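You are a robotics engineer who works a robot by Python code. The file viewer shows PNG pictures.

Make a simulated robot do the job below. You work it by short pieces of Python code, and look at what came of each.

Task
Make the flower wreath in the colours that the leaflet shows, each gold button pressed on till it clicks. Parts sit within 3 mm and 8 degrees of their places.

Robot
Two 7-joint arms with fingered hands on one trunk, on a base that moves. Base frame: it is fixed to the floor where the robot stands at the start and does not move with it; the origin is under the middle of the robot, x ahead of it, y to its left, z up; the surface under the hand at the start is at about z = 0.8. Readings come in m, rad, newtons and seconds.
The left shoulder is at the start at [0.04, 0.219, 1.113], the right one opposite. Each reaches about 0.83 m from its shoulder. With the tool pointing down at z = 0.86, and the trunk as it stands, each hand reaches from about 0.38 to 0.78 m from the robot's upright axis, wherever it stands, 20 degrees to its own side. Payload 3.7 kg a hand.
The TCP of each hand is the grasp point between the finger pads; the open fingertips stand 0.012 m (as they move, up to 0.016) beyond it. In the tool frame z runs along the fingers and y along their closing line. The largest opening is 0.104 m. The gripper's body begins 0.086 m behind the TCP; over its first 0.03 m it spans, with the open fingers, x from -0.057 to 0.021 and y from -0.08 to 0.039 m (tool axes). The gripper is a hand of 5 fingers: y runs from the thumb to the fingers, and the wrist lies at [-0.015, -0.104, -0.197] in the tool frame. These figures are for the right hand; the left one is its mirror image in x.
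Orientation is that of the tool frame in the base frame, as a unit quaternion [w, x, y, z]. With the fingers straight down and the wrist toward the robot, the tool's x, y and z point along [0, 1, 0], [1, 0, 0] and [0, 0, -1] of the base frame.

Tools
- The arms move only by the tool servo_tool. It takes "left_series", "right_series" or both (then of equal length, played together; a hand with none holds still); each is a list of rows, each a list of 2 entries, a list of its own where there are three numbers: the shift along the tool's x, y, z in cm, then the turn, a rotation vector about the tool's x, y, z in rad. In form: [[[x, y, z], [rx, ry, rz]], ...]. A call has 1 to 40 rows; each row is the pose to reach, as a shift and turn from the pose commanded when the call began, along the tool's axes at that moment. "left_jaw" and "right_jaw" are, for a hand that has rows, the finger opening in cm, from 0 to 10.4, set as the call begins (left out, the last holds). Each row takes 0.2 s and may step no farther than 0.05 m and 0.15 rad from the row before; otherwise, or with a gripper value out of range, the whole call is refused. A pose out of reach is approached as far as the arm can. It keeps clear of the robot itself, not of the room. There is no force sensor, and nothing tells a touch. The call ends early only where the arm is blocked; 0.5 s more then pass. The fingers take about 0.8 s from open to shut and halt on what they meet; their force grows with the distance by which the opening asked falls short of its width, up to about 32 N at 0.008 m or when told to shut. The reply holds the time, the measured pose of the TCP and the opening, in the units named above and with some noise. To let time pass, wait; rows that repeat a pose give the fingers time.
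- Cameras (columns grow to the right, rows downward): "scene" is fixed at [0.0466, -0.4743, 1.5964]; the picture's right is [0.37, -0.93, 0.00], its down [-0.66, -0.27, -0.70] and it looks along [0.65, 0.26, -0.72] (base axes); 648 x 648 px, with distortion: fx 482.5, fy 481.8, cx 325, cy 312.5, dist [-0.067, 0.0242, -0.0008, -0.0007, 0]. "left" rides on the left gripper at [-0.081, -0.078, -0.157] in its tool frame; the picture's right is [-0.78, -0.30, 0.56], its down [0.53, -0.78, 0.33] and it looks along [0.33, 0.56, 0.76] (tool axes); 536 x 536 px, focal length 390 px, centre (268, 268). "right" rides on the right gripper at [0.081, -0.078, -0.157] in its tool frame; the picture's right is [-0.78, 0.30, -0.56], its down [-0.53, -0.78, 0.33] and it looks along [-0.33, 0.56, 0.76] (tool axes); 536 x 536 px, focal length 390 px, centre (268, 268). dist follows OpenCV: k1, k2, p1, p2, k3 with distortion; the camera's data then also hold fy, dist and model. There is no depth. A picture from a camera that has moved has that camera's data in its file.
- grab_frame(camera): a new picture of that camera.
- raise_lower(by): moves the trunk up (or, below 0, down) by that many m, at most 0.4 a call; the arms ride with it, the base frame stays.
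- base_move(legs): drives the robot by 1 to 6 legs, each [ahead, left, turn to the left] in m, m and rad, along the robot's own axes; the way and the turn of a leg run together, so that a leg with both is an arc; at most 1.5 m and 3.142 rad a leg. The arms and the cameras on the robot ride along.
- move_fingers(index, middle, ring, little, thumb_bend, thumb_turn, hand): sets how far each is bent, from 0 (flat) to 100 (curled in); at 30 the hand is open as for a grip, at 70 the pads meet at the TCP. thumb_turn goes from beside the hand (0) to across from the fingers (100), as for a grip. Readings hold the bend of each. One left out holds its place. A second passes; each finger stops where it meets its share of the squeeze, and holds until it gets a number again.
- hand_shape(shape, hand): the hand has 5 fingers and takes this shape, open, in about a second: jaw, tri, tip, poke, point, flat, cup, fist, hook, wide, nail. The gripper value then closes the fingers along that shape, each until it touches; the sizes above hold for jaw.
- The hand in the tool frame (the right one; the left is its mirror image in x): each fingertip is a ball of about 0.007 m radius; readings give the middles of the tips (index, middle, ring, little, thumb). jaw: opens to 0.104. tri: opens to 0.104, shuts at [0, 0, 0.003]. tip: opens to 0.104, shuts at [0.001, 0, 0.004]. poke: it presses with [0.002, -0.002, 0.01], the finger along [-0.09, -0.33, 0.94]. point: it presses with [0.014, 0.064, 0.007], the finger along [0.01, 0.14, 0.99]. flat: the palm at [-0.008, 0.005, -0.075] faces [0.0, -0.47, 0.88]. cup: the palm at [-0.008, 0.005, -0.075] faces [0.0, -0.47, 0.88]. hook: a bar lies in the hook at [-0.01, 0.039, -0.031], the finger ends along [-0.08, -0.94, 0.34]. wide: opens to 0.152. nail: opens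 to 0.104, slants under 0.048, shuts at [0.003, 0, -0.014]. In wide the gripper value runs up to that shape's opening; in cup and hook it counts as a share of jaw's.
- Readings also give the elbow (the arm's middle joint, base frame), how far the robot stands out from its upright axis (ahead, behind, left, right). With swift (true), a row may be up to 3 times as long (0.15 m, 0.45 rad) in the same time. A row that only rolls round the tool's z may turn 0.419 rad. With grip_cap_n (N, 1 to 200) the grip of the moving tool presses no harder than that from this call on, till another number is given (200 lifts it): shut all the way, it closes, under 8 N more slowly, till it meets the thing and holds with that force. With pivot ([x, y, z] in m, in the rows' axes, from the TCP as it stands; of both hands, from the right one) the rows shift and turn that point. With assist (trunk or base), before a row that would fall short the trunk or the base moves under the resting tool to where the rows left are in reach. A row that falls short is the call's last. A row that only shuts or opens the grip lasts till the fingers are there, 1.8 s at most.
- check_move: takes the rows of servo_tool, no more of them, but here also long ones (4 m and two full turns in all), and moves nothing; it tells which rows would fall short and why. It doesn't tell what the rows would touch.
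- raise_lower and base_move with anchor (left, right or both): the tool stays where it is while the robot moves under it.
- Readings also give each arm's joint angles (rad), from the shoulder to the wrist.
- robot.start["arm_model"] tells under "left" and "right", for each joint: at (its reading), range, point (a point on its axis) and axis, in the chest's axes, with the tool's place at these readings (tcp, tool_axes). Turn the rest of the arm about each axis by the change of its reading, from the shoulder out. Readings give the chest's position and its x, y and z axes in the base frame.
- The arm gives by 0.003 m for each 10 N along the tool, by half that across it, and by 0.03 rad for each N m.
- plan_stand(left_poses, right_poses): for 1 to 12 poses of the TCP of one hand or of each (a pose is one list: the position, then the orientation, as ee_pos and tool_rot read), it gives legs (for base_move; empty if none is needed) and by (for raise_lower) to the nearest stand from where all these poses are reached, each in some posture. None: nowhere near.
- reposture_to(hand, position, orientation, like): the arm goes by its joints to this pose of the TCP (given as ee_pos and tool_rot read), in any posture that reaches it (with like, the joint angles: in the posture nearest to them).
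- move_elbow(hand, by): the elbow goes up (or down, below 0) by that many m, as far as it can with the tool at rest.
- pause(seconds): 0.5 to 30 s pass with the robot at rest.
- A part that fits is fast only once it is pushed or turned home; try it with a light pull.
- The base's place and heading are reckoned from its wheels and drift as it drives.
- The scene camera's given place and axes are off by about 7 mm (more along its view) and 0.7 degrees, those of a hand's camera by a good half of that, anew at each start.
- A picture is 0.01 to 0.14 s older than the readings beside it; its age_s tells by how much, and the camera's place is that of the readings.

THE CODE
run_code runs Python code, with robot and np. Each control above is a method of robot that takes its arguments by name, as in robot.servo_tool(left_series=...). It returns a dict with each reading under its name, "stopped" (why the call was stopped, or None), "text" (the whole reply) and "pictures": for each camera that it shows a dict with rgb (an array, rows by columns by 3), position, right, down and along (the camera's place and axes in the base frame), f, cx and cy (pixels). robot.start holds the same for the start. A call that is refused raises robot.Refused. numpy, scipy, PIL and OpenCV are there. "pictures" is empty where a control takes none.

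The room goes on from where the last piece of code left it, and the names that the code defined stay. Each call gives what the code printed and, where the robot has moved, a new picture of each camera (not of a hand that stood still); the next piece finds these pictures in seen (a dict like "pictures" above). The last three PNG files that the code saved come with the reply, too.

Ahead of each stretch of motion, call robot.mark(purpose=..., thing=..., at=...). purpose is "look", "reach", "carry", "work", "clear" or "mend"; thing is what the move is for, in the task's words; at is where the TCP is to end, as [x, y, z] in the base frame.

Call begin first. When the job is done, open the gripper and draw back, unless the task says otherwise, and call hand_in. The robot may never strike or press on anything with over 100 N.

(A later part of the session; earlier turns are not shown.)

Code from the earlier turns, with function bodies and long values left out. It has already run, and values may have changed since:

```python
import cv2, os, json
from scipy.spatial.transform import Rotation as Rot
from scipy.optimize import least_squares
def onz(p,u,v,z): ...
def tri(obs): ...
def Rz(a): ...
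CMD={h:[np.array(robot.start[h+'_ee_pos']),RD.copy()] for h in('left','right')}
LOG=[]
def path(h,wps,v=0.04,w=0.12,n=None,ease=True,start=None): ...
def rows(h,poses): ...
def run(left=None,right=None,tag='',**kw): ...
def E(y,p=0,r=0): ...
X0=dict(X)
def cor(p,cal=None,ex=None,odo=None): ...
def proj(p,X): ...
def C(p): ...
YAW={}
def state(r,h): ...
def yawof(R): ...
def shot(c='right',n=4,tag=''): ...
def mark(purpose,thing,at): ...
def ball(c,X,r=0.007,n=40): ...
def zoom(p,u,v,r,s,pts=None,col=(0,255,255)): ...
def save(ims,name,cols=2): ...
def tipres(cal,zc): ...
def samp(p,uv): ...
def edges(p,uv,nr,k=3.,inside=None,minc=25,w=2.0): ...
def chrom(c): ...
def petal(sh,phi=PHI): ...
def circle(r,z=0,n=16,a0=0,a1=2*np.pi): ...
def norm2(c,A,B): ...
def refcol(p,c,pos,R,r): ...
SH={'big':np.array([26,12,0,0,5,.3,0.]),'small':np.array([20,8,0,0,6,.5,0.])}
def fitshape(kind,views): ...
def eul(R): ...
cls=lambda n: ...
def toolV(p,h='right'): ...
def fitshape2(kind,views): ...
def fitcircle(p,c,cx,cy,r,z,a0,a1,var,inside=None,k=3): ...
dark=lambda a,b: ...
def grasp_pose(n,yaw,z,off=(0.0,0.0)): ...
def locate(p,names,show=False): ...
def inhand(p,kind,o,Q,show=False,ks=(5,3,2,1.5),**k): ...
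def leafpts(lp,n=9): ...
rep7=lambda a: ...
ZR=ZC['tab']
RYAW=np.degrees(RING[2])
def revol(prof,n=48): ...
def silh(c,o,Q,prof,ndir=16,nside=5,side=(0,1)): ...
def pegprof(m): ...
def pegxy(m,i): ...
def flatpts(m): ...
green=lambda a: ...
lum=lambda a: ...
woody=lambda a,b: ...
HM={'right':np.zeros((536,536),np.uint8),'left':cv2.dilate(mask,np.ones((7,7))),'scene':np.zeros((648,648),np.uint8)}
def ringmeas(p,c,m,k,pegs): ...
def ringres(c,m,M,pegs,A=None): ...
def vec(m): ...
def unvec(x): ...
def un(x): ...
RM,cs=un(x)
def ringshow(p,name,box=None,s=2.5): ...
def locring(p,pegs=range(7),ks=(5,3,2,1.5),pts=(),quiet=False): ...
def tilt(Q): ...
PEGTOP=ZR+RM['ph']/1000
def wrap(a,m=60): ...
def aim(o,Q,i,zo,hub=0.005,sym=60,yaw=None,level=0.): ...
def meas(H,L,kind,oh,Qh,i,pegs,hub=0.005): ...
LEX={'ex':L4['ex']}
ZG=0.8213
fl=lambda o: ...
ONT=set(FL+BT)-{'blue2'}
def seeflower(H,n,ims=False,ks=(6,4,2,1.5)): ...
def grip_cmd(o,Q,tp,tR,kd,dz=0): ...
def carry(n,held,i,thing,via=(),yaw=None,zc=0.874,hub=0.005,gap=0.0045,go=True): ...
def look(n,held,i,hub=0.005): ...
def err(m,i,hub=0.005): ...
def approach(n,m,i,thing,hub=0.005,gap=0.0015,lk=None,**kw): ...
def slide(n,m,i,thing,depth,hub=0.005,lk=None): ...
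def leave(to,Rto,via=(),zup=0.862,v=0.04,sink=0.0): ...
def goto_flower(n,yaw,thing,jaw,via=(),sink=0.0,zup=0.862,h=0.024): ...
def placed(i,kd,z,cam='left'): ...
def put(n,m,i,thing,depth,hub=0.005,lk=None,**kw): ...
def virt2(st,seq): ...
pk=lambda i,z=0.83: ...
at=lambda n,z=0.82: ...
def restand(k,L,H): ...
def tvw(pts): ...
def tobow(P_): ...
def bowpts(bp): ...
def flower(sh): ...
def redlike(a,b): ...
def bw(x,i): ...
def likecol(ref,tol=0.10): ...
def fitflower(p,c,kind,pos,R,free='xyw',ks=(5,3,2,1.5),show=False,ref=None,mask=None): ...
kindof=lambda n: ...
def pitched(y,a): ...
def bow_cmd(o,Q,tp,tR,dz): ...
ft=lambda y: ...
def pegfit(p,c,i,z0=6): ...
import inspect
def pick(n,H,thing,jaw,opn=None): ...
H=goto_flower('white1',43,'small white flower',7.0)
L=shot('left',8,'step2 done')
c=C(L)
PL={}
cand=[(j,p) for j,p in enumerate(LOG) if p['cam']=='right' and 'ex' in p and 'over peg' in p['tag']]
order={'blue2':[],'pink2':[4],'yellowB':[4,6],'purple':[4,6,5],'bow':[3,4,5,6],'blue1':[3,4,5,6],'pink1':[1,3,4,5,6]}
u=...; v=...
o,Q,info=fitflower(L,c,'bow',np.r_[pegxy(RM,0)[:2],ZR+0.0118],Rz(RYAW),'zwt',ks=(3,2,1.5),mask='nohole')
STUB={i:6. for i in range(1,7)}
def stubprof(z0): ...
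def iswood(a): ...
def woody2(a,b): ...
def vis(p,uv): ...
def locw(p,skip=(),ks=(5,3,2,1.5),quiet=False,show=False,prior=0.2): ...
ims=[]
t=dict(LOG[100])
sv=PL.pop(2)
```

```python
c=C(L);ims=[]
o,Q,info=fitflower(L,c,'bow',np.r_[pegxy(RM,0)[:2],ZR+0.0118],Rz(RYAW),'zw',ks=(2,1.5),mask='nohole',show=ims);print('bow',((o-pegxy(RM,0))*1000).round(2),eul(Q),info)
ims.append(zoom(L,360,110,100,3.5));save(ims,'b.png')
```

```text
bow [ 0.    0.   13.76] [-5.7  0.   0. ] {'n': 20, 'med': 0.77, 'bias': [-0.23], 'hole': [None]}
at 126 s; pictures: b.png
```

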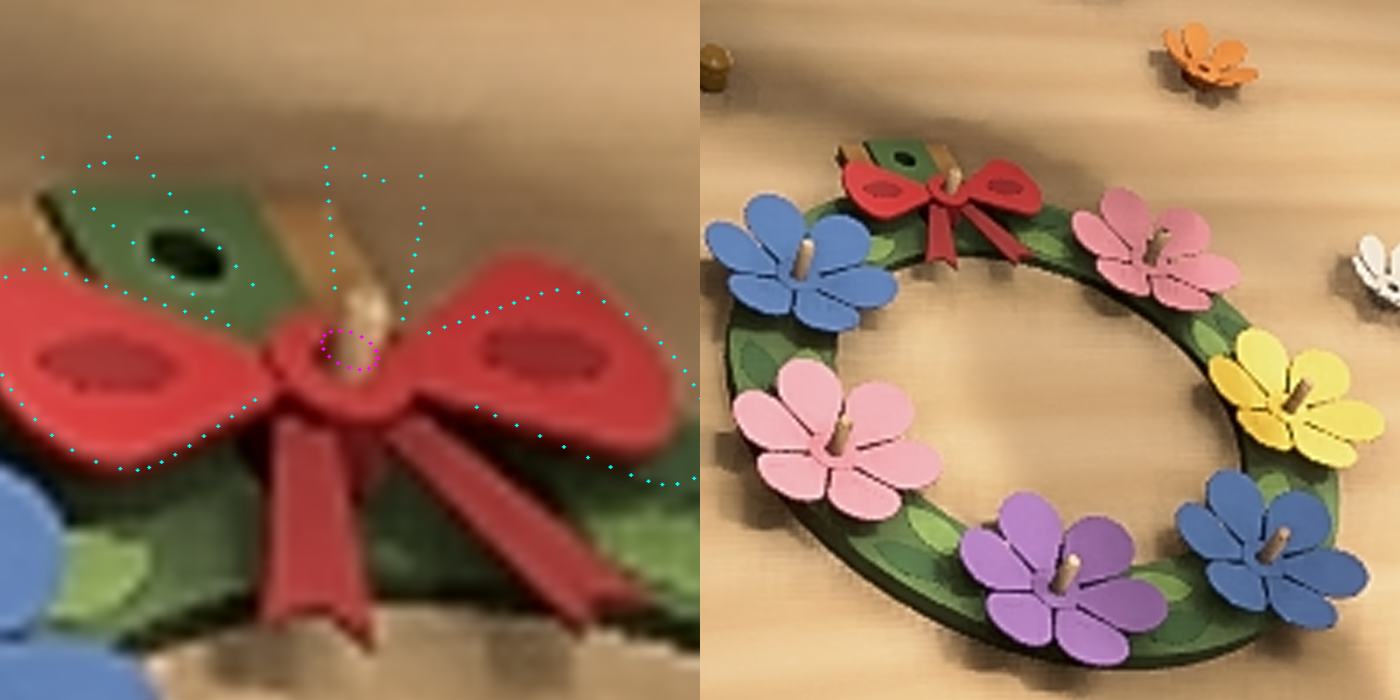

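View /workdir/runs/start0/a.png

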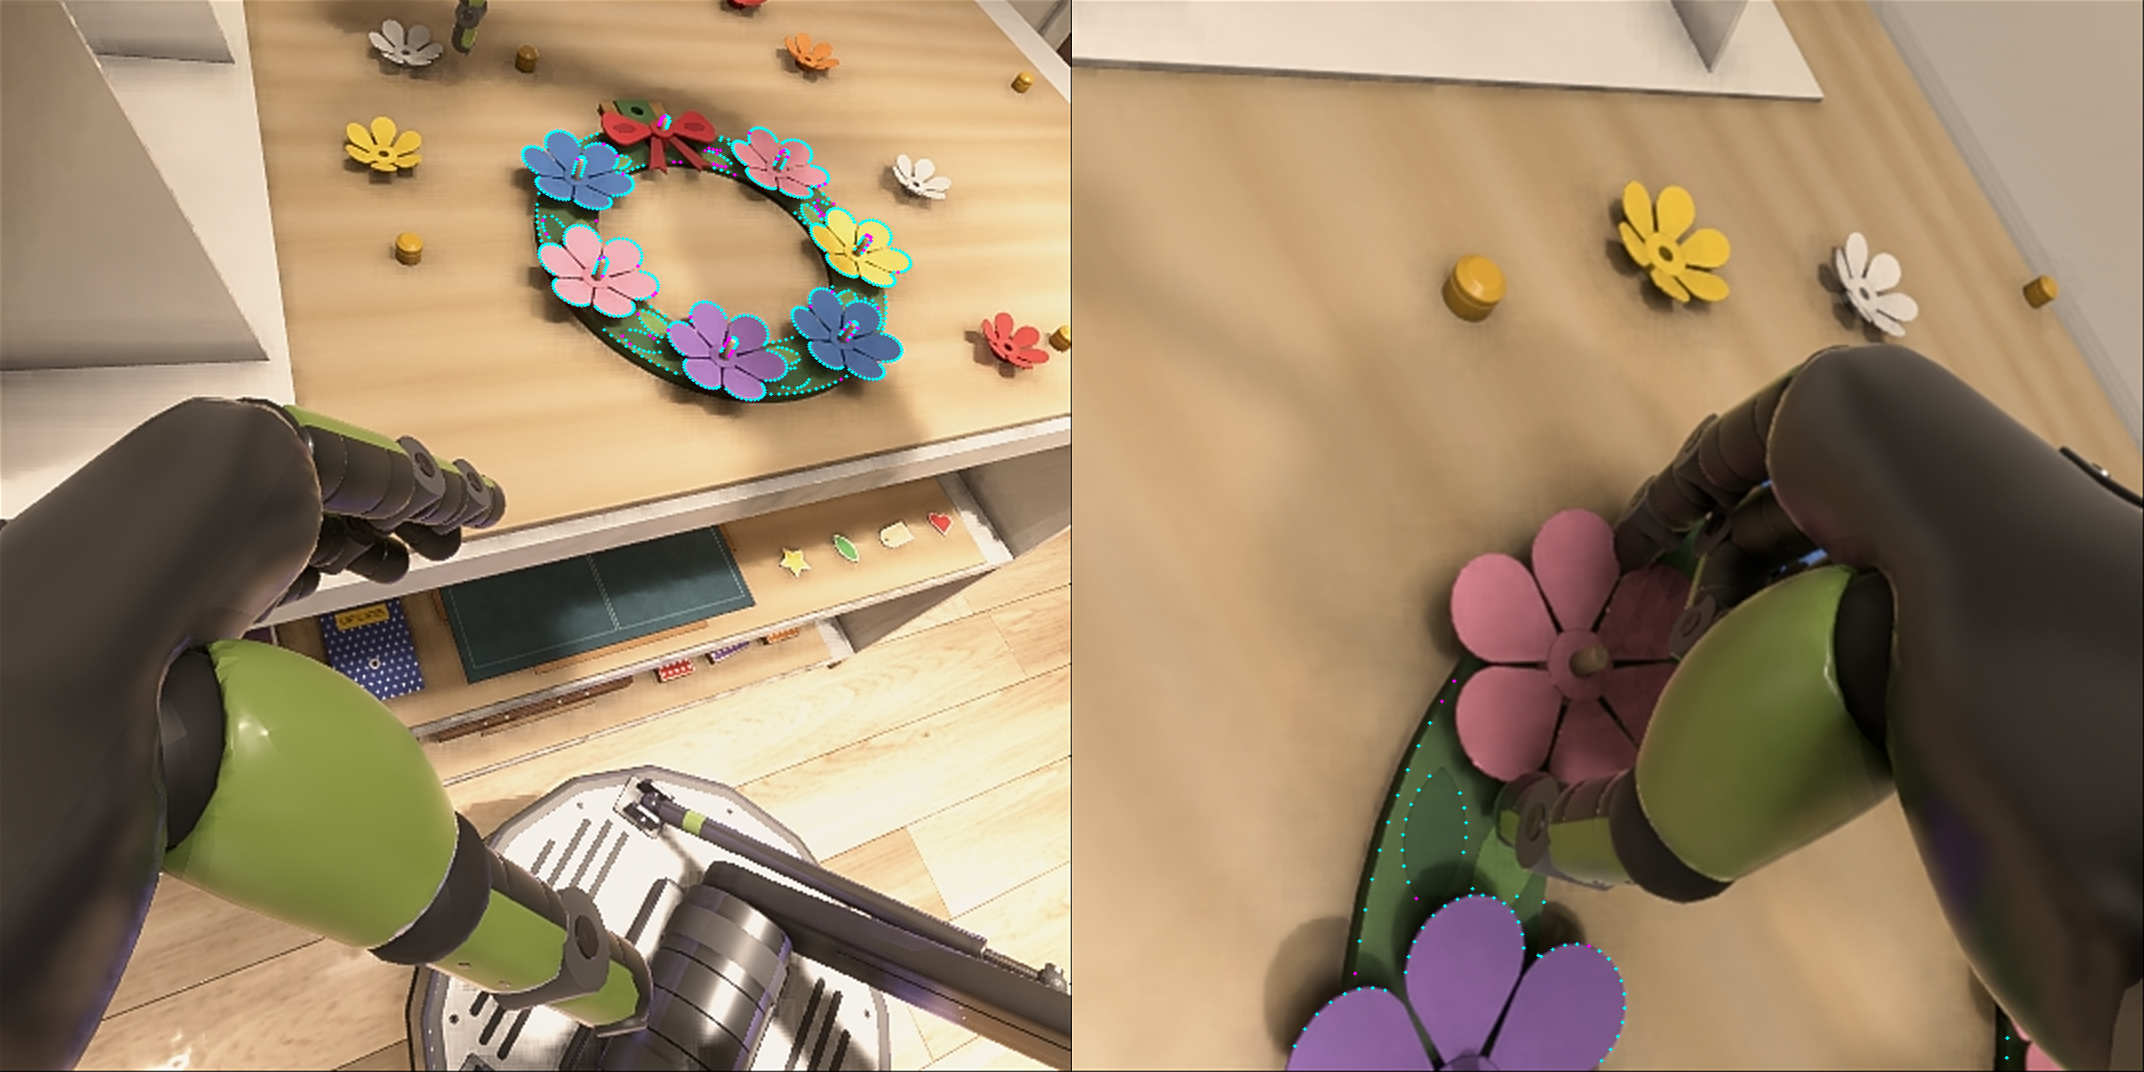

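```python
o,Q,info=fitflower(L,c,'bow',np.r_[pegxy(RM,0)[:2],ZR+0.0118],Rz(RYAW+180),'zwt',ks=(3,2,1.5),mask='nohole');print('bow',((o-pegxy(RM,0))*1000).round(2),eul(Q),info);BOWP=(o,Q)
LEX['ex']=L['ex'].copy()
def meas(H,L,kind,oh,Qh,i,pegs,hub=0.006):
    locw(H,[i]);ims=[];oh,Qh,info=inhand(H,kind,oh,Qh,ks=(5,3,2,1.5));tp,tR=toolV(H);o,Q=tp+tR@oh,tR@Qh
    pk=np.r_[pegxy(RM,i)[:2],PEGTOP];print('in hand',(oh*1000).round(1),info);print('mono: bottom-peg',((o-hub*Q[:,2]-pk)*1000).round(2),'yaw',wrap(eul(Q)[0]-RYAW).round(1),'tilt',tilt(Q))
    L['ex']=LEX['ex'].copy();locw(L,[i],ks=(3,2,1.5));LEX['ex']=L['ex']
    o,Q,info=fitflower([H,L],[C(H),C(L)],kind,o,Q,'xyzwt',ks=(3,2,1.5),show=ims);print('stereo: bottom-peg',((o-hub*Q[:,2]-pk)*1000).round(2),'yaw',wrap(eul(Q)[0]-RYAW).round(1),'tilt',tilt(Q),info)
    save(ims,'a.png');return o,Q,oh,Qh
held=pick('white1',H,'small white flower',3.6,opn=5.2)
```

```text
bow [ 0.    0.   11.79] [178.9  -0.3  -0.2] {'n': 92, 'med': 0.18, 'bias': [0.12], 'hole': [None]}
white1 moved [ 0. -0.  0.] yaw 13.2 free fit dz -1.3 tilt [-0.4 -0.3] {'n': 89, 'med': 0.12, 'bias': [0.38], 'hole': [[0.07, -0.12]]}
right: pos [0.8054 0.0771 0.8212] err(mm) [-0.9  0.6  1.7] rot err [ 0.06 -0.15 -0.09] w 0.0514 q [ 1.58  0.77 -1.92  1.18  1.46 -0.64  0.4 ] elbow [ 0.57 -0.23  1.11]
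   tips [[-0.3, 33.5, 4.4], [-8.8, -5.0, -47.2], [-24.6, -7.1, -55.8], [-35.9, -7.8, -60.1], [0.1, -33.9, 2.9]] bend [49.0, 93.0, 95.0, 96.0, 51.0, 100.0]
t 127.6 stopped None chest [0.0967, -0.0437, 1.1097]
white1 moved [ 1.6 -0.2  0. ] yaw 13.1 free fit dz -1.51 tilt [-0.6  0.1] {'n': 66, 'med': 0.1, 'bias': [0.61], 'hole': [[0.09, -0.3]]}
in tool [-0.72 -1.02  5.46]
correct [ 0.3 -0.3 -1.1]
right: pos [0.8056 0.0751 0.8194] err(mm) [-1.  -1.1  1. ] rot err [ 0.    0.   -0.12] w 0.0371 q [ 1.58  0.77 -1.92  1.18  1.47 -0.64  0.4 ] elbow [ 0.57 -0.23  1.1 ]
   tips [[-0.2, 22.4, 2.4], [-7.8, -4.7, -50.0], [-23.8, -6.9, -58.5], [-36.7, -8.4, -64.2], [0.7, -25.9, 2.5]] bend [58.0, 95.0, 97.0, 98.0, 55.0, 100.0]
t 128.7 stopped None chest [0.0962, -0.0431, 1.1105]
held [ 0.51  1.67 -0.05] [-30.5 -10.3   4.9] {'n': 56, 'med': 0.14, 'bias': [0.18], 'hole': [[0.1, -0.03]]}
at 129 s; pictures: scene, right, a.png
```

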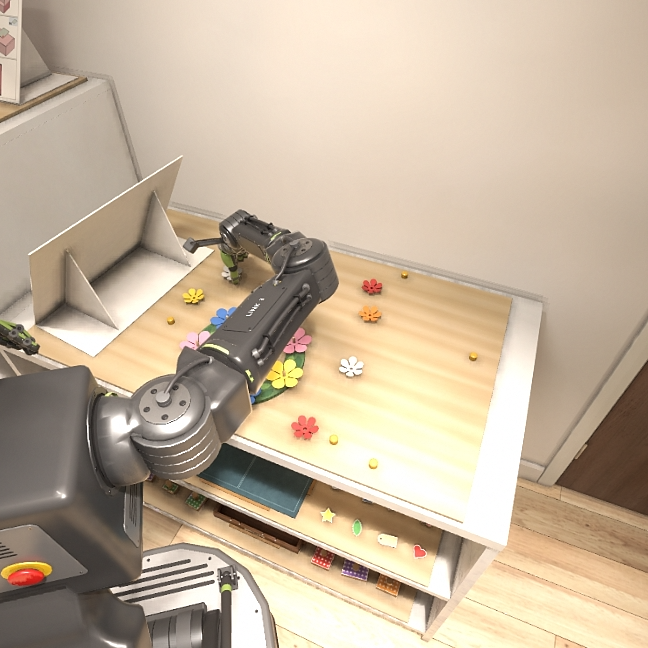

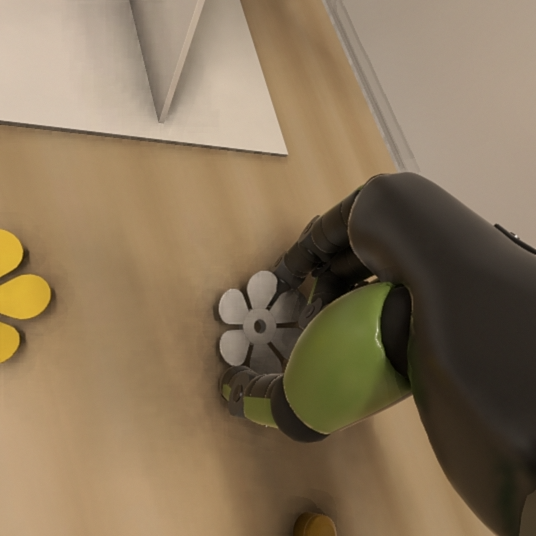

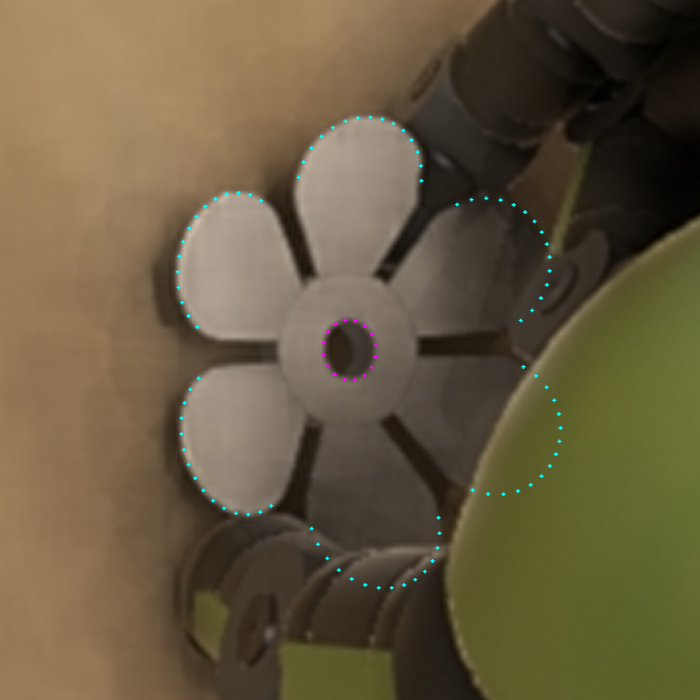

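```python
H=shot(n=4,tag='white1 shut b');ims=[];oh,Qh,info=inhand(H,'small',*held,ims);print((oh*1000).round(2),Qh[:,2].round(3),info)
print(state(H['rd'],'right'))
L=shot('left',4,'white1 shut');L['ex']=LEX['ex'].copy();locw(L,ks=(2,1.5));c=C(L)
u,v=proj(c,X0['white1'])[0];ims.append(zoom(L,u,v+5,35,10));save(ims,'b.png')
# ball distance to the petals
def gapball(kd,oh,Qh,t):
    ph=np.linspace(-2.4,2.4,200);P=petal(SH[kd],ph);P=np.vstack([P@Rz(60*k).T for k in range(6)]);P=oh+P@Qh.T;d=np.linalg.norm(P-t,axis=1);j=d.argmin();return (d[j]*1000).round(1),((P[j]-t)*1000).round(1)
for t in np.array(H['rd']['right_fingertips'])[[0,4]]: print(t,gapball('small',oh,Qh,t))
```

```text
[ 0.51  1.65 -0.08] [ 0.017 -0.196 -0.98 ] {'n': 55, 'med': 0.14, 'bias': [0.18], 'hole': [[0.12, -0.0]]}
Traceback (most recent call last):
  File "code99", line 2, in <module>
    print(state(H['rd'],'right'))
          ~~~~~^^^^^^^^^^^^^^^^^
  File "code25", line 8, in state
    p,R=toolW(r,h)
        ~~~~~^^^^^
  File "code25", line 4, in toolW
    Q,t=odoT(ODO[ST['k']]);return Q@np.array(r[h+'_ee_pos'])+t,Q@q2R(r[h+'_tool_rot'])
                                             ~^^^^^^^^^^^^^
KeyError: 'right_ee_pos'
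at 129 s; pictures: none, as the robot has not moved
```

```python
L=shot('left',4,'white1 shut');L['ex']=LEX['ex'].copy();locw(L,ks=(2,1.5));c=C(L)
u,v=proj(c,X0['white1'])[0];ims=[zoom(L,u,v+5,35,10),zoom(H,265,325,90,350/90+1e-6)];save(ims,'b.png')
def gapball(kd,oh,Qh,t):
    ph=np.linspace(-2.4,2.4,200);P=petal(SH[kd],ph);P=np.vstack([P@Rz(60*k).T for k in range(6)]);P=oh+P@Qh.T;d=np.linalg.norm(P-t,axis=1);j=d.argmin();return (d[j]*1000).round(1),((P[j]-t)*1000).round(1)
for t in np.array(H['r']['right_fingertips'])[[0,4]]: print(t,gapball('small',oh,Qh,t))
print(H['r'].keys())
for j in (85,86,96):
    print(LOG[j]['tag'],np.array(LOG[j]['r']['right_fingertips'])[[0,4]])
```

```text
left wreath fit: n 771 of 851 med 0.14 ex [-0.2 -0.4 -0.5  0.8 -1.1  2.   0.2]
[-0.0002  0.0224  0.0024] (np.float64(10.1), array([-0.6, -5.1, -8.7]))
[ 0.0007 -0.0259  0.0025] (np.float64(7.3), array([ 3.7,  5.2, -3.5]))
dict_keys(['stopped', 'time_s', 'left_ee_pos', 'left_tool_rot', 'left_gripper_width', 'left_shape', 'left_bend', 'left_fingertips', 'left_joint angles', 'left_elbow', 'right_ee_pos', 'right_tool_rot', 'right_gripper_width', 'right_shape', 'right_bend', 'right_fingertips', 'right_joint angles', 'right_elbow', "right joints allow a turn about the tool's z of", 'trunk travel left (down, up)', 'robot x, y, heading', 'stands out', 'chest position', 'chest axes'])
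blue1 shut [[ 0.0004  0.0352  0.0032]
 [-0.0003 -0.0348  0.0034]]
blue1 over peg [[-0.0002  0.0337  0.0042]
 [-0.0002 -0.0341  0.0036]]
pink1 over peg [[ 0.0001  0.0328  0.0043]
 [ 0.0005 -0.0377  0.004 ]]
at 129 s; pictures: b.png
```

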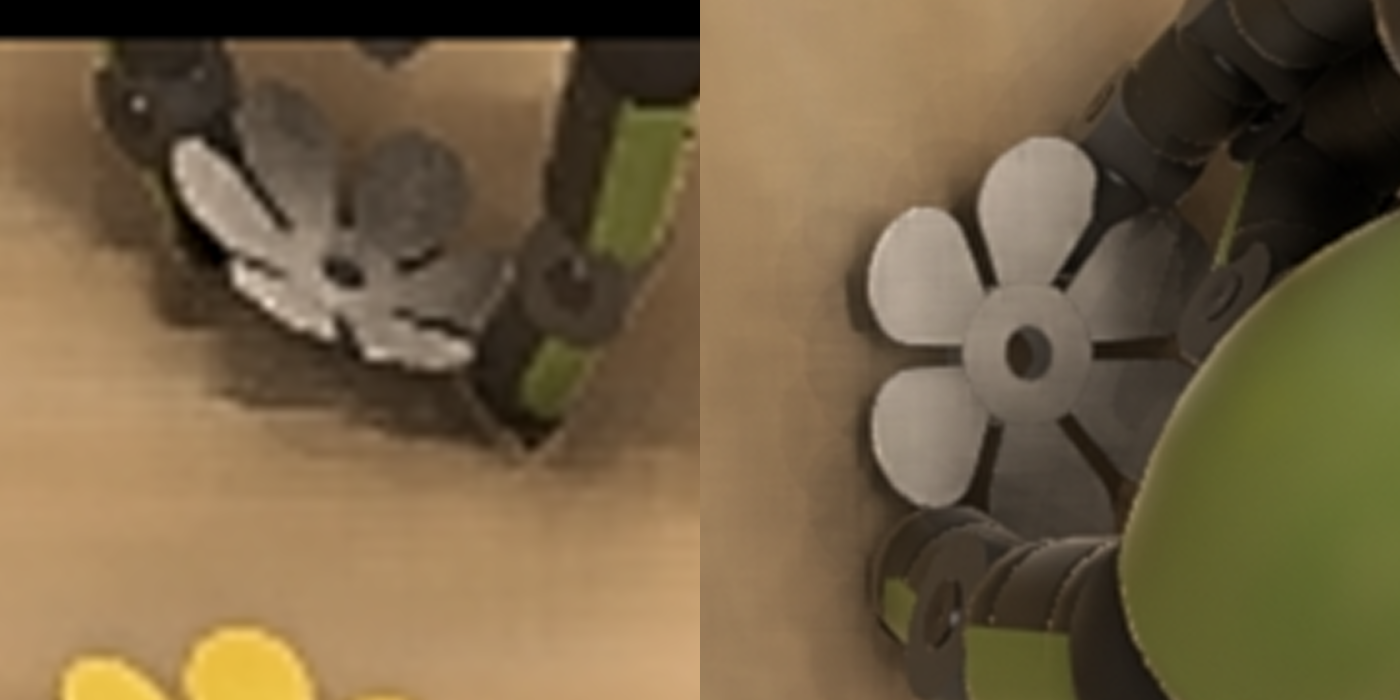

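```python
HUB=0.006
def carry(n,held,i,thing,via=(),yaw=None,zc=0.874,hub=HUB,gap=0.003,go=True,level=0.7,lk=None):
    oh,Qh=held;p0,R0=CMD['right'];y=yawof(R0) if yaw is None else yaw
    y=y+wrap(RYAW-eul(E(y)@Qh)[0]);nn=(E(y)@Qh)[:,2];Rg=cv2.Rodrigues(np.cross(nn,[0,0,1.])*(level if nn[2]<0.9985 else 0))[0]@E(y);bot=oh-hub*Qh[:,2]
    g=np.r_[pegxy(RM,i)[:2],PEGTOP+gap]-Rg@bot
    lift=[(p0+[0,0,0.003],R0),(p0+[0,0,0.010],R0)];d=(g-p0)*[1,1,0];d/=np.linalg.norm(d)
    wp=[(np.r_[(p0+d*0.012)[:2],0.857],R0)]+list(via)+[(np.r_[(g-d*0.035)[:2],zc],Rg),(g+[0,0,0.012],Rg)]
    pl=lift+path('right',wp,v=0.04,start=list(lift[-1]))+[(g+[0,0,0.005],Rg),(g,Rg)]
    r=robot.check_move(right_series=rows('right',pl));print(len(pl),'yaw',round(y,1),r['text'].split('\n')[0])
    if 'every row' not in r['text'] or not go: return
    mark('carry',thing,g);run(right=pl)
    return (lk or look)(n,held,i,hub)
held=(oh,Qh);ONT.discard('white1')
m=carry('white1',held,2,'small white flower',yaw=29,gap=0.003)
```

```text
12 yaw 29.0 every row is in reach
right: pos [0.5669 0.0265 0.8511] err(mm) [1.4 0.9 1.1] rot err [ 0.1   0.11 -0.06] w 0.0295 q [ 1.81  0.99 -2.04  2.21  0.98 -1.18  1.49] elbow [ 0.56 -0.3   1.15]
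   tips [[-0.1, 20.9, 4.0], [-8.0, -4.4, -49.2], [-24.8, -6.5, -56.0], [-37.6, -8.0, -62.9], [0.1, -23.6, 3.2]] bend [59.0, 94.0, 96.0, 97.0, 59.0, 100.0]
t 131.6 stopped None chest [0.096, -0.0433, 1.1102]
right wreath fit: n 111 of 121 med 0.14 ex [-0.9 -0.4 -2.5 -0.3 -0.7 -0.2  0.3]
in hand [ 0.5  3.7 -1.5] {'n': 45, 'med': 0.15, 'bias': [0.18], 'hole': [[-0.27, 0.01]]}
mono: bottom-peg [1.17 3.18 6.34] yaw 1.0 tilt [-10.8  -4. ]
left wreath fit: n 570 of 659 med 0.15 ex [-0.7 -0.9 -0.8  0.  -0.5  2.6  0.2]
stereo: bottom-peg [1.93 2.88 5.13] yaw 1.0 tilt [-11.1  -3.6] {'n': 107, 'med': 0.19, 'bias': [0.42, 0.17], 'hole': [[-0.16, -0.04], [-0.07, 0.13]]}
at 132 s; pictures: scene, right, a.png
```

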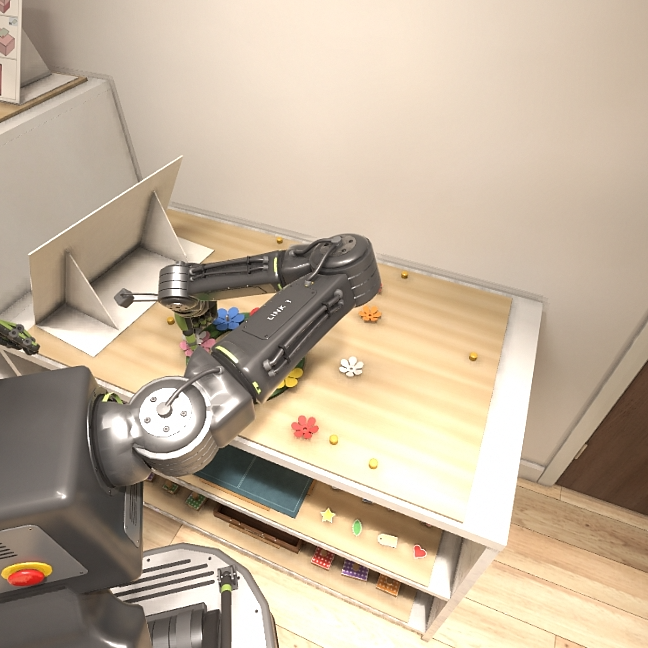

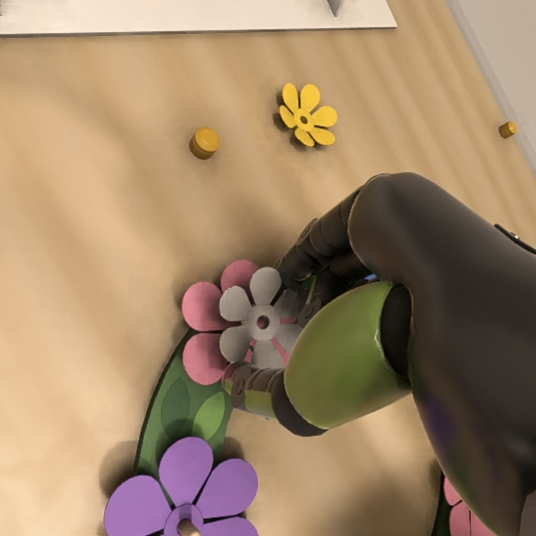

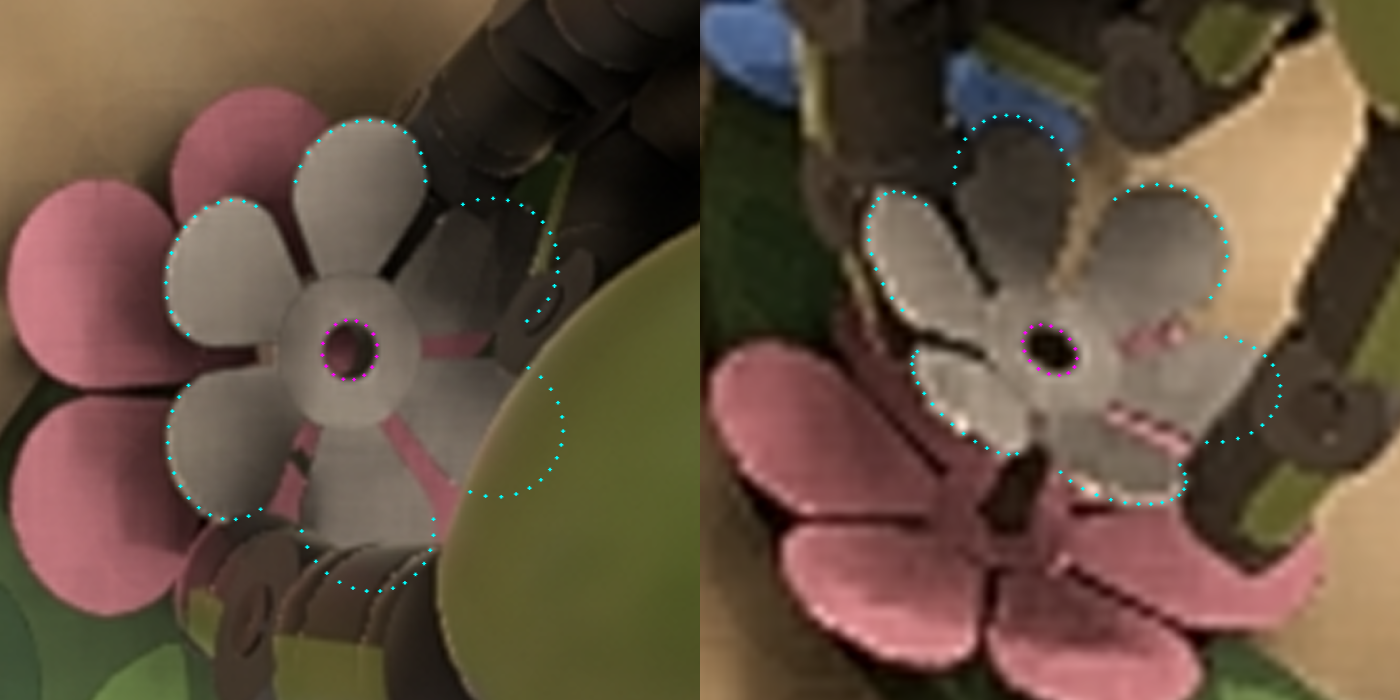

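```python
m=approach('white1',m,2,'small white flower',HUB,gap=0.001,level=0.15)
```

```text
right: pos [0.5641 0.0242 0.8452] err(mm) [ 0.4  1.4 -0.8] rot err [-0.06 -0.16 -0.12] w 0.0295 q [ 1.8   0.99 -2.04  2.2   1.01 -1.18  1.49] elbow [ 0.56 -0.3   1.14]
   tips [[-0.1, 20.9, 4.0], [-8.0, -4.4, -49.2], [-24.8, -6.5, -56.0], [-37.6, -8.0, -62.9], [0.1, -23.6, 3.2]] bend [59.0, 94.0, 96.0, 97.0, 59.0, 100.0]
t 132.3 stopped None chest [0.096, -0.0432, 1.1102]
right wreath fit: n 125 of 140 med 0.19 ex [-0.4 -0.1 -3.1 -1.6  2.3  0.8  0.3]
in hand [ 1.   3.1 -2.6] {'n': 44, 'med': 0.2, 'bias': [0.05], 'hole': [[-0.09, -0.05]]}
mono: bottom-peg [-1.53  0.81  2.85] yaw 0.3 tilt [-9.3 -3.3]
left wreath fit: n 612 of 695 med 0.15 ex [-0.7 -0.5 -0.8  0.5 -0.5  2.4  0.2]
stereo: bottom-peg [-0.32  0.21  0.57] yaw 0.2 tilt [-9.6 -2.6] {'n': 109, 'med': 0.18, 'bias': [0.44, 0.19], 'hole': [[-0.03, -0.04], [-0.06, -0.03]]}
at 132 s; pictures: scene, right, a.png
```

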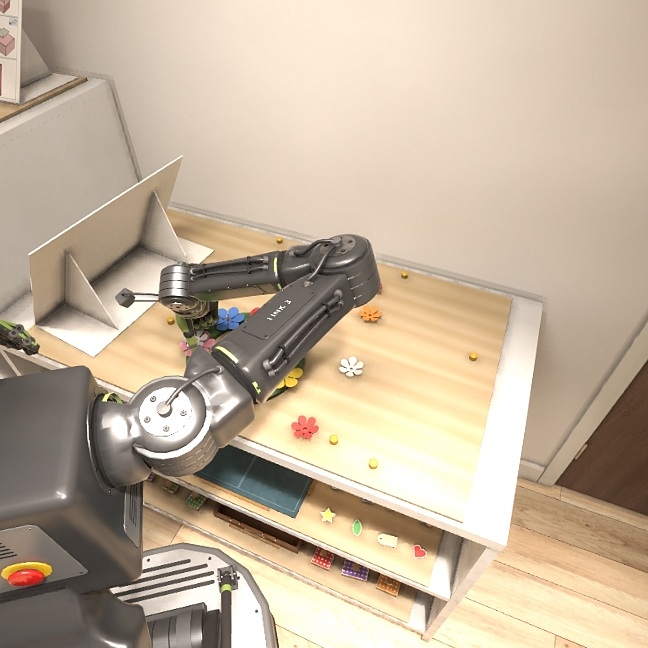

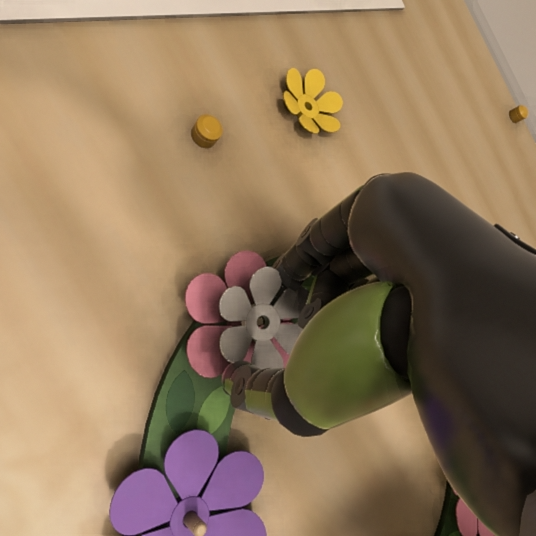

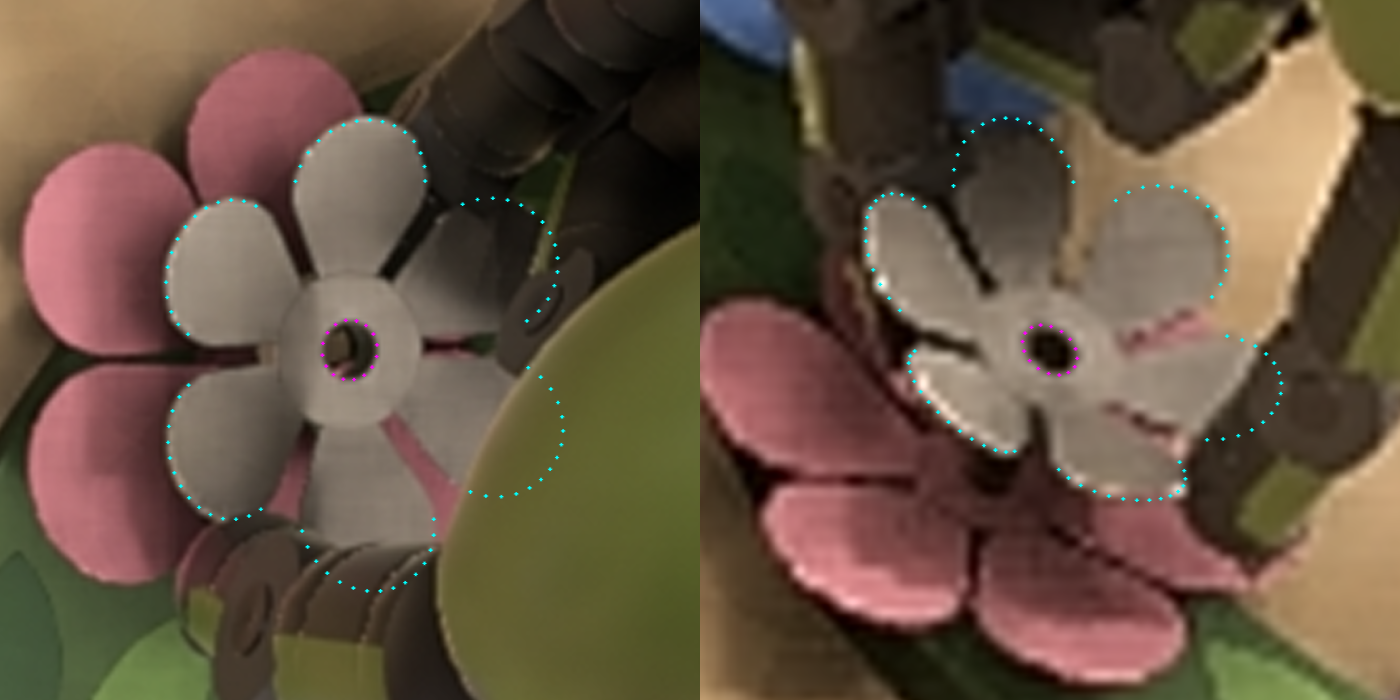

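```python
def slide(n,m,i,thing,depth,hub=HUB,lk=None):
    """down the peg till the part's underside is depth below the peg's top"""
    e=err(m,i,hub)/1000;e[:2]+=m[1][:2,2]*0.0015;p0,Rg=CMD['right'];g=p0-e-[0,0,depth];mark('carry',thing,g)
    z=[min(e[2],0.0005),-0.0015,-min(0.004,depth)]
    if depth>0.004: z+=list(np.linspace(-0.004,-depth,int(np.ceil((depth-0.004)/0.005))+1)[1:])
    run(right=[(np.r_[g[:2],g[2]+depth+zz],Rg) for zz in z]);return (lk or look)(n,m[2:],i,hub)
m=slide('white1',m,2,'small white flower',0.004)
```

```text
right: pos [0.5633 0.0221 0.843 ] err(mm) [-0.9 -0.6  1.5] rot err [-0.06 -0.16 -0.12] w 0.0295 q [ 1.79  0.99 -2.04  2.2   1.   -1.17  1.5 ] elbow [ 0.55 -0.3   1.14]
   tips [[-0.1, 20.9, 4.0], [-8.0, -4.4, -49.2], [-24.8, -6.5, -56.0], [-37.6, -8.0, -62.9], [0.1, -23.6, 3.2]] bend [59.0, 94.0, 96.0, 97.0, 59.0, 100.0]
t 133.4 stopped None chest [0.096, -0.0432, 1.1102]
right wreath fit: n 116 of 128 med 0.2 ex [-0.  -0.4 -2.5 -1.2  0.5  0.5  0.3]
in hand [ 0.1  5.  -0.5] {'n': 48, 'med': 0.18, 'bias': [0.24], 'hole': [[0.05, -1.07]]}
mono: bottom-peg [ 0.88  0.17 -3.62] yaw 0.6 tilt [-11.6  -4.2]
left wreath fit: n 602 of 680 med 0.14 ex [-0.7 -0.8 -0.9  0.2 -0.7  2.7  0.2]
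stereo: bottom-peg [ 0.18 -0.02 -2.97] yaw 0.3 tilt [-10.2  -3.5] {'n': 107, 'med': 0.2, 'bias': [0.34, 0.15], 'hole': [[0.02, -0.37], [-0.15, 0.03]]}
at 133 s; pictures: scene, right, a.png
```

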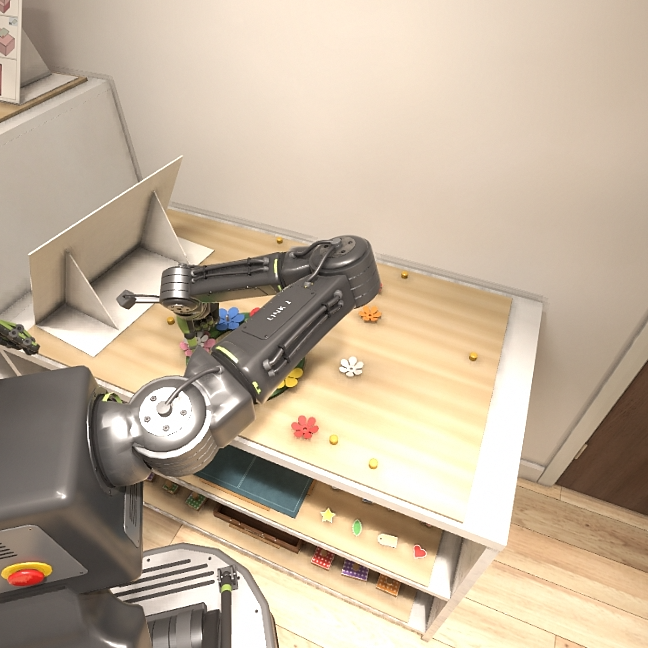

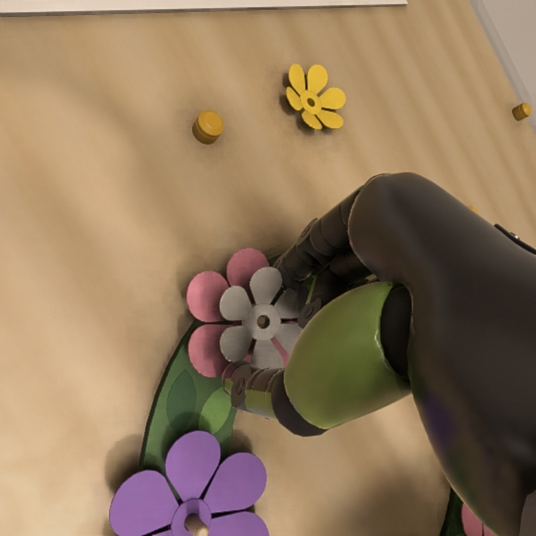

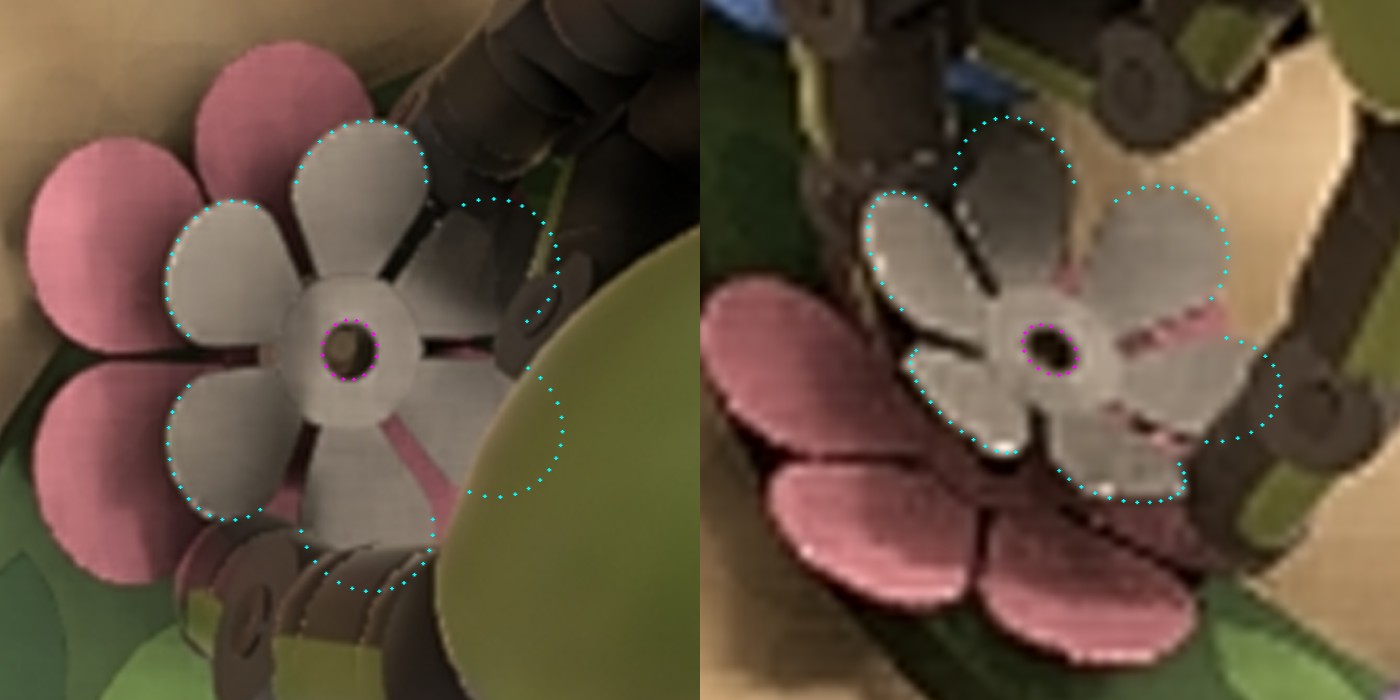

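```python
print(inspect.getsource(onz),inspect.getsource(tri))
Hh=[p for p in LOG if p['tag']=='white1 hover' and 'st' in p][-1];c=C(Hh)
for uv in [(268,178),(0,159),(149,152)]: print(uv,onz(c,*uv,0.814))
cl=C(L)
for uv in [(148,200),(124,0),(133,179),(116,30)]: print('left',uv,onz(cl,*uv,0.814))
cs_=cor(LOG[-1]) if False else None
S=shot('scene',2,'s');cS=C(S)
print(onz(cS,214,250,0.814),onz(cS,93,354,0.814),onz(cS,188,263,0.814),onz(cS,117,329,0.814))
```

```text
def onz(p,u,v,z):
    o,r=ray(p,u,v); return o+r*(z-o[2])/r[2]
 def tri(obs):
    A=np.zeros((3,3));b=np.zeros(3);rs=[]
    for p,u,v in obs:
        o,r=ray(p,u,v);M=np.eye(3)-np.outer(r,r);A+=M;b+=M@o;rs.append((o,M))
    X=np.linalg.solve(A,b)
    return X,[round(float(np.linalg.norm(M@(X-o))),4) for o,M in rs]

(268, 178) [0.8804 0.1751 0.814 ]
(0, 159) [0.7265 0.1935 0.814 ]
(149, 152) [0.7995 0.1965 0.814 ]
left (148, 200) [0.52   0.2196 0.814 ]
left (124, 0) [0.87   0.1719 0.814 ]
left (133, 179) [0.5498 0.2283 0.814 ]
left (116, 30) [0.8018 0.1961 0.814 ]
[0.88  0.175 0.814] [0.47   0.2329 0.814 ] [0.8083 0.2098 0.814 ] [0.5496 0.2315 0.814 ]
at 133 s; pictures: none, as the robot has not moved
```

```python
def leave2(m,to,Rto,via=(),zup=0.866,v=0.04):
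    """open while the hand comes upright about the part, then up and away"""
    p0,R0=CMD['right'];oc=p0+R0@m[2];Ru=E(yawof(R0));rv=Rot.from_matrix(Ru@R0.T).as_rotvec();a=[]
    for f,dz in((0.65,0.001),(1,0.002),(1,0.004),(1,0.014)):
        D=Rot.from_rotvec(rv*f).as_matrix();a.append((oc+D@(p0-oc)+[0,0,dz],D@R0))
    p1=a[-1][0];d=(to-p1)*[1,1,0];d/=np.linalg.norm(d)
    return a+path('right',[(np.r_[(p1+d*0.008)[:2],max(zup,p1[2]+0.009)],Ru)]+list(via)+[(np.r_[(to-d*0.04)[:2],max(to[2]+0.016,zup+0.004)],Rto),(to,Rto)],v=v,start=list(a[-1]))
def goto_small(m,n,yaw,thing,jaw=5.4,via=(),h=0.024):
    y=yaw+wrap(YAW[n]+30-yaw);hv,Rh=grasp_pose(n,y,ZG+h,(0,0.001));pl=leave2(m,hv,Rh,via)
    r=robot.check_move(right_series=rows('right',pl));print(len(pl),'yaw',round(y,1),r['text'].split('\n')[0])
    if 'every row' not in r['text']: return
    mark('reach',thing,hv);run(right=pl,right_jaw=jaw,grip_cap_n=10);return shot(n=4,tag=n+' hover')
def placed2(i,show='b.png'):
    L=shot('left',6,'check');L['ex']=LEX['ex'].copy();locw(L,[i],ks=(2,1.5),quiet=True);c=C(L);ims=[]
    o,Q,info=fitflower(L,c,'small',np.r_[pegxy(RM,i)[:2],ZR+0.012],Rz(RYAW),'zwt',ks=(4,3,2,1.5),mask='nohole',show=ims);print('peg',i,'small z',((o[2]-ZR)*1000).round(1),'yaw',wrap(eul(Q)[0]-RYAW).round(1),'tilt',tilt(Q),info)
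    ok=abs(o[2]-ZR-0.012)<0.0012 and np.abs(tilt(Q)).max()<2.5
    ob,Qb,info=fitflower(L,c,'big',PL[i][0][1],PL[i][0][2],'xyw',ks=(3,2,1.5),mask='nohole',ref=np.median(samp(L,proj(c,PL[i][0][1]+np.c_[.033*np.cos(np.arange(6)*np.pi/3),.033*np.sin(np.arange(6)*np.pi/3),np.full(6,.005)]@PL[i][0][2].T)[None])[0],0),show=ims)
    print('   big',((ob-pegxy(RM,i))*1000).round(2),'yaw',wrap(eul(Qb)[0]-RYAW).round(1),info);save(ims,show)
    if ok:
        o,Q,info=fitflower(L,c,'small',np.r_[pegxy(RM,i)[:2],ZR+0.0119],Rz(eul(Q)[0]),'xyw',ks=(2,1.5),mask='nohole');PL[i]=[('big',ob,Qb),('small',o,Q)];STUB[i]=12.
    return ok
H=goto_small(m,'yellowS',74,'small yellow flower')
print(placed2(2))
ims=[];print(seeflower(H,'yellowS',ims)[0]);save(ims,'a.png',1)
```

```text
13 yaw 74.5 every row is in reach
right: pos [0.7016 0.1246 0.847 ] err(mm) [2.1 0.6 1.7] rot err [-0.02 -0.11  0.05] w 0.0535 q [ 1.68  0.78 -1.96  1.43  1.78 -0.63 -0.13] elbow [ 0.57 -0.23  1.13]
   tips [[-0.7, 34.1, 4.5], [-8.2, -3.7, -48.3], [-24.8, -6.5, -56.0], [-36.6, -8.0, -62.2], [-0.1, -35.0, 3.5]] bend [49.0, 93.0, 95.0, 96.0, 48.0, 100.0]
t 136.4 stopped None chest [0.0967, -0.0426, 1.1104]
peg 2 small z 12.3 yaw 5.5 tilt [-0.7  0.2] {'n': 84, 'med': 0.13, 'bias': [0.13], 'hole': [None]}
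   big [0.5  0.25 5.9 ] yaw 0.3 {'n': 76, 'med': 0.15, 'bias': [0.22], 'hole': [None]}
True
yellowS moved [-1.7 -1.8  0. ] yaw -15.4 free fit dz -1.98 tilt [-0.4 -0.6] {'n': 78, 'med': 0.1, 'bias': [0.29], 'hole': [[0.01, -0.13]]}
True
at 136 s; pictures: scene, right, b.png, a.png
```

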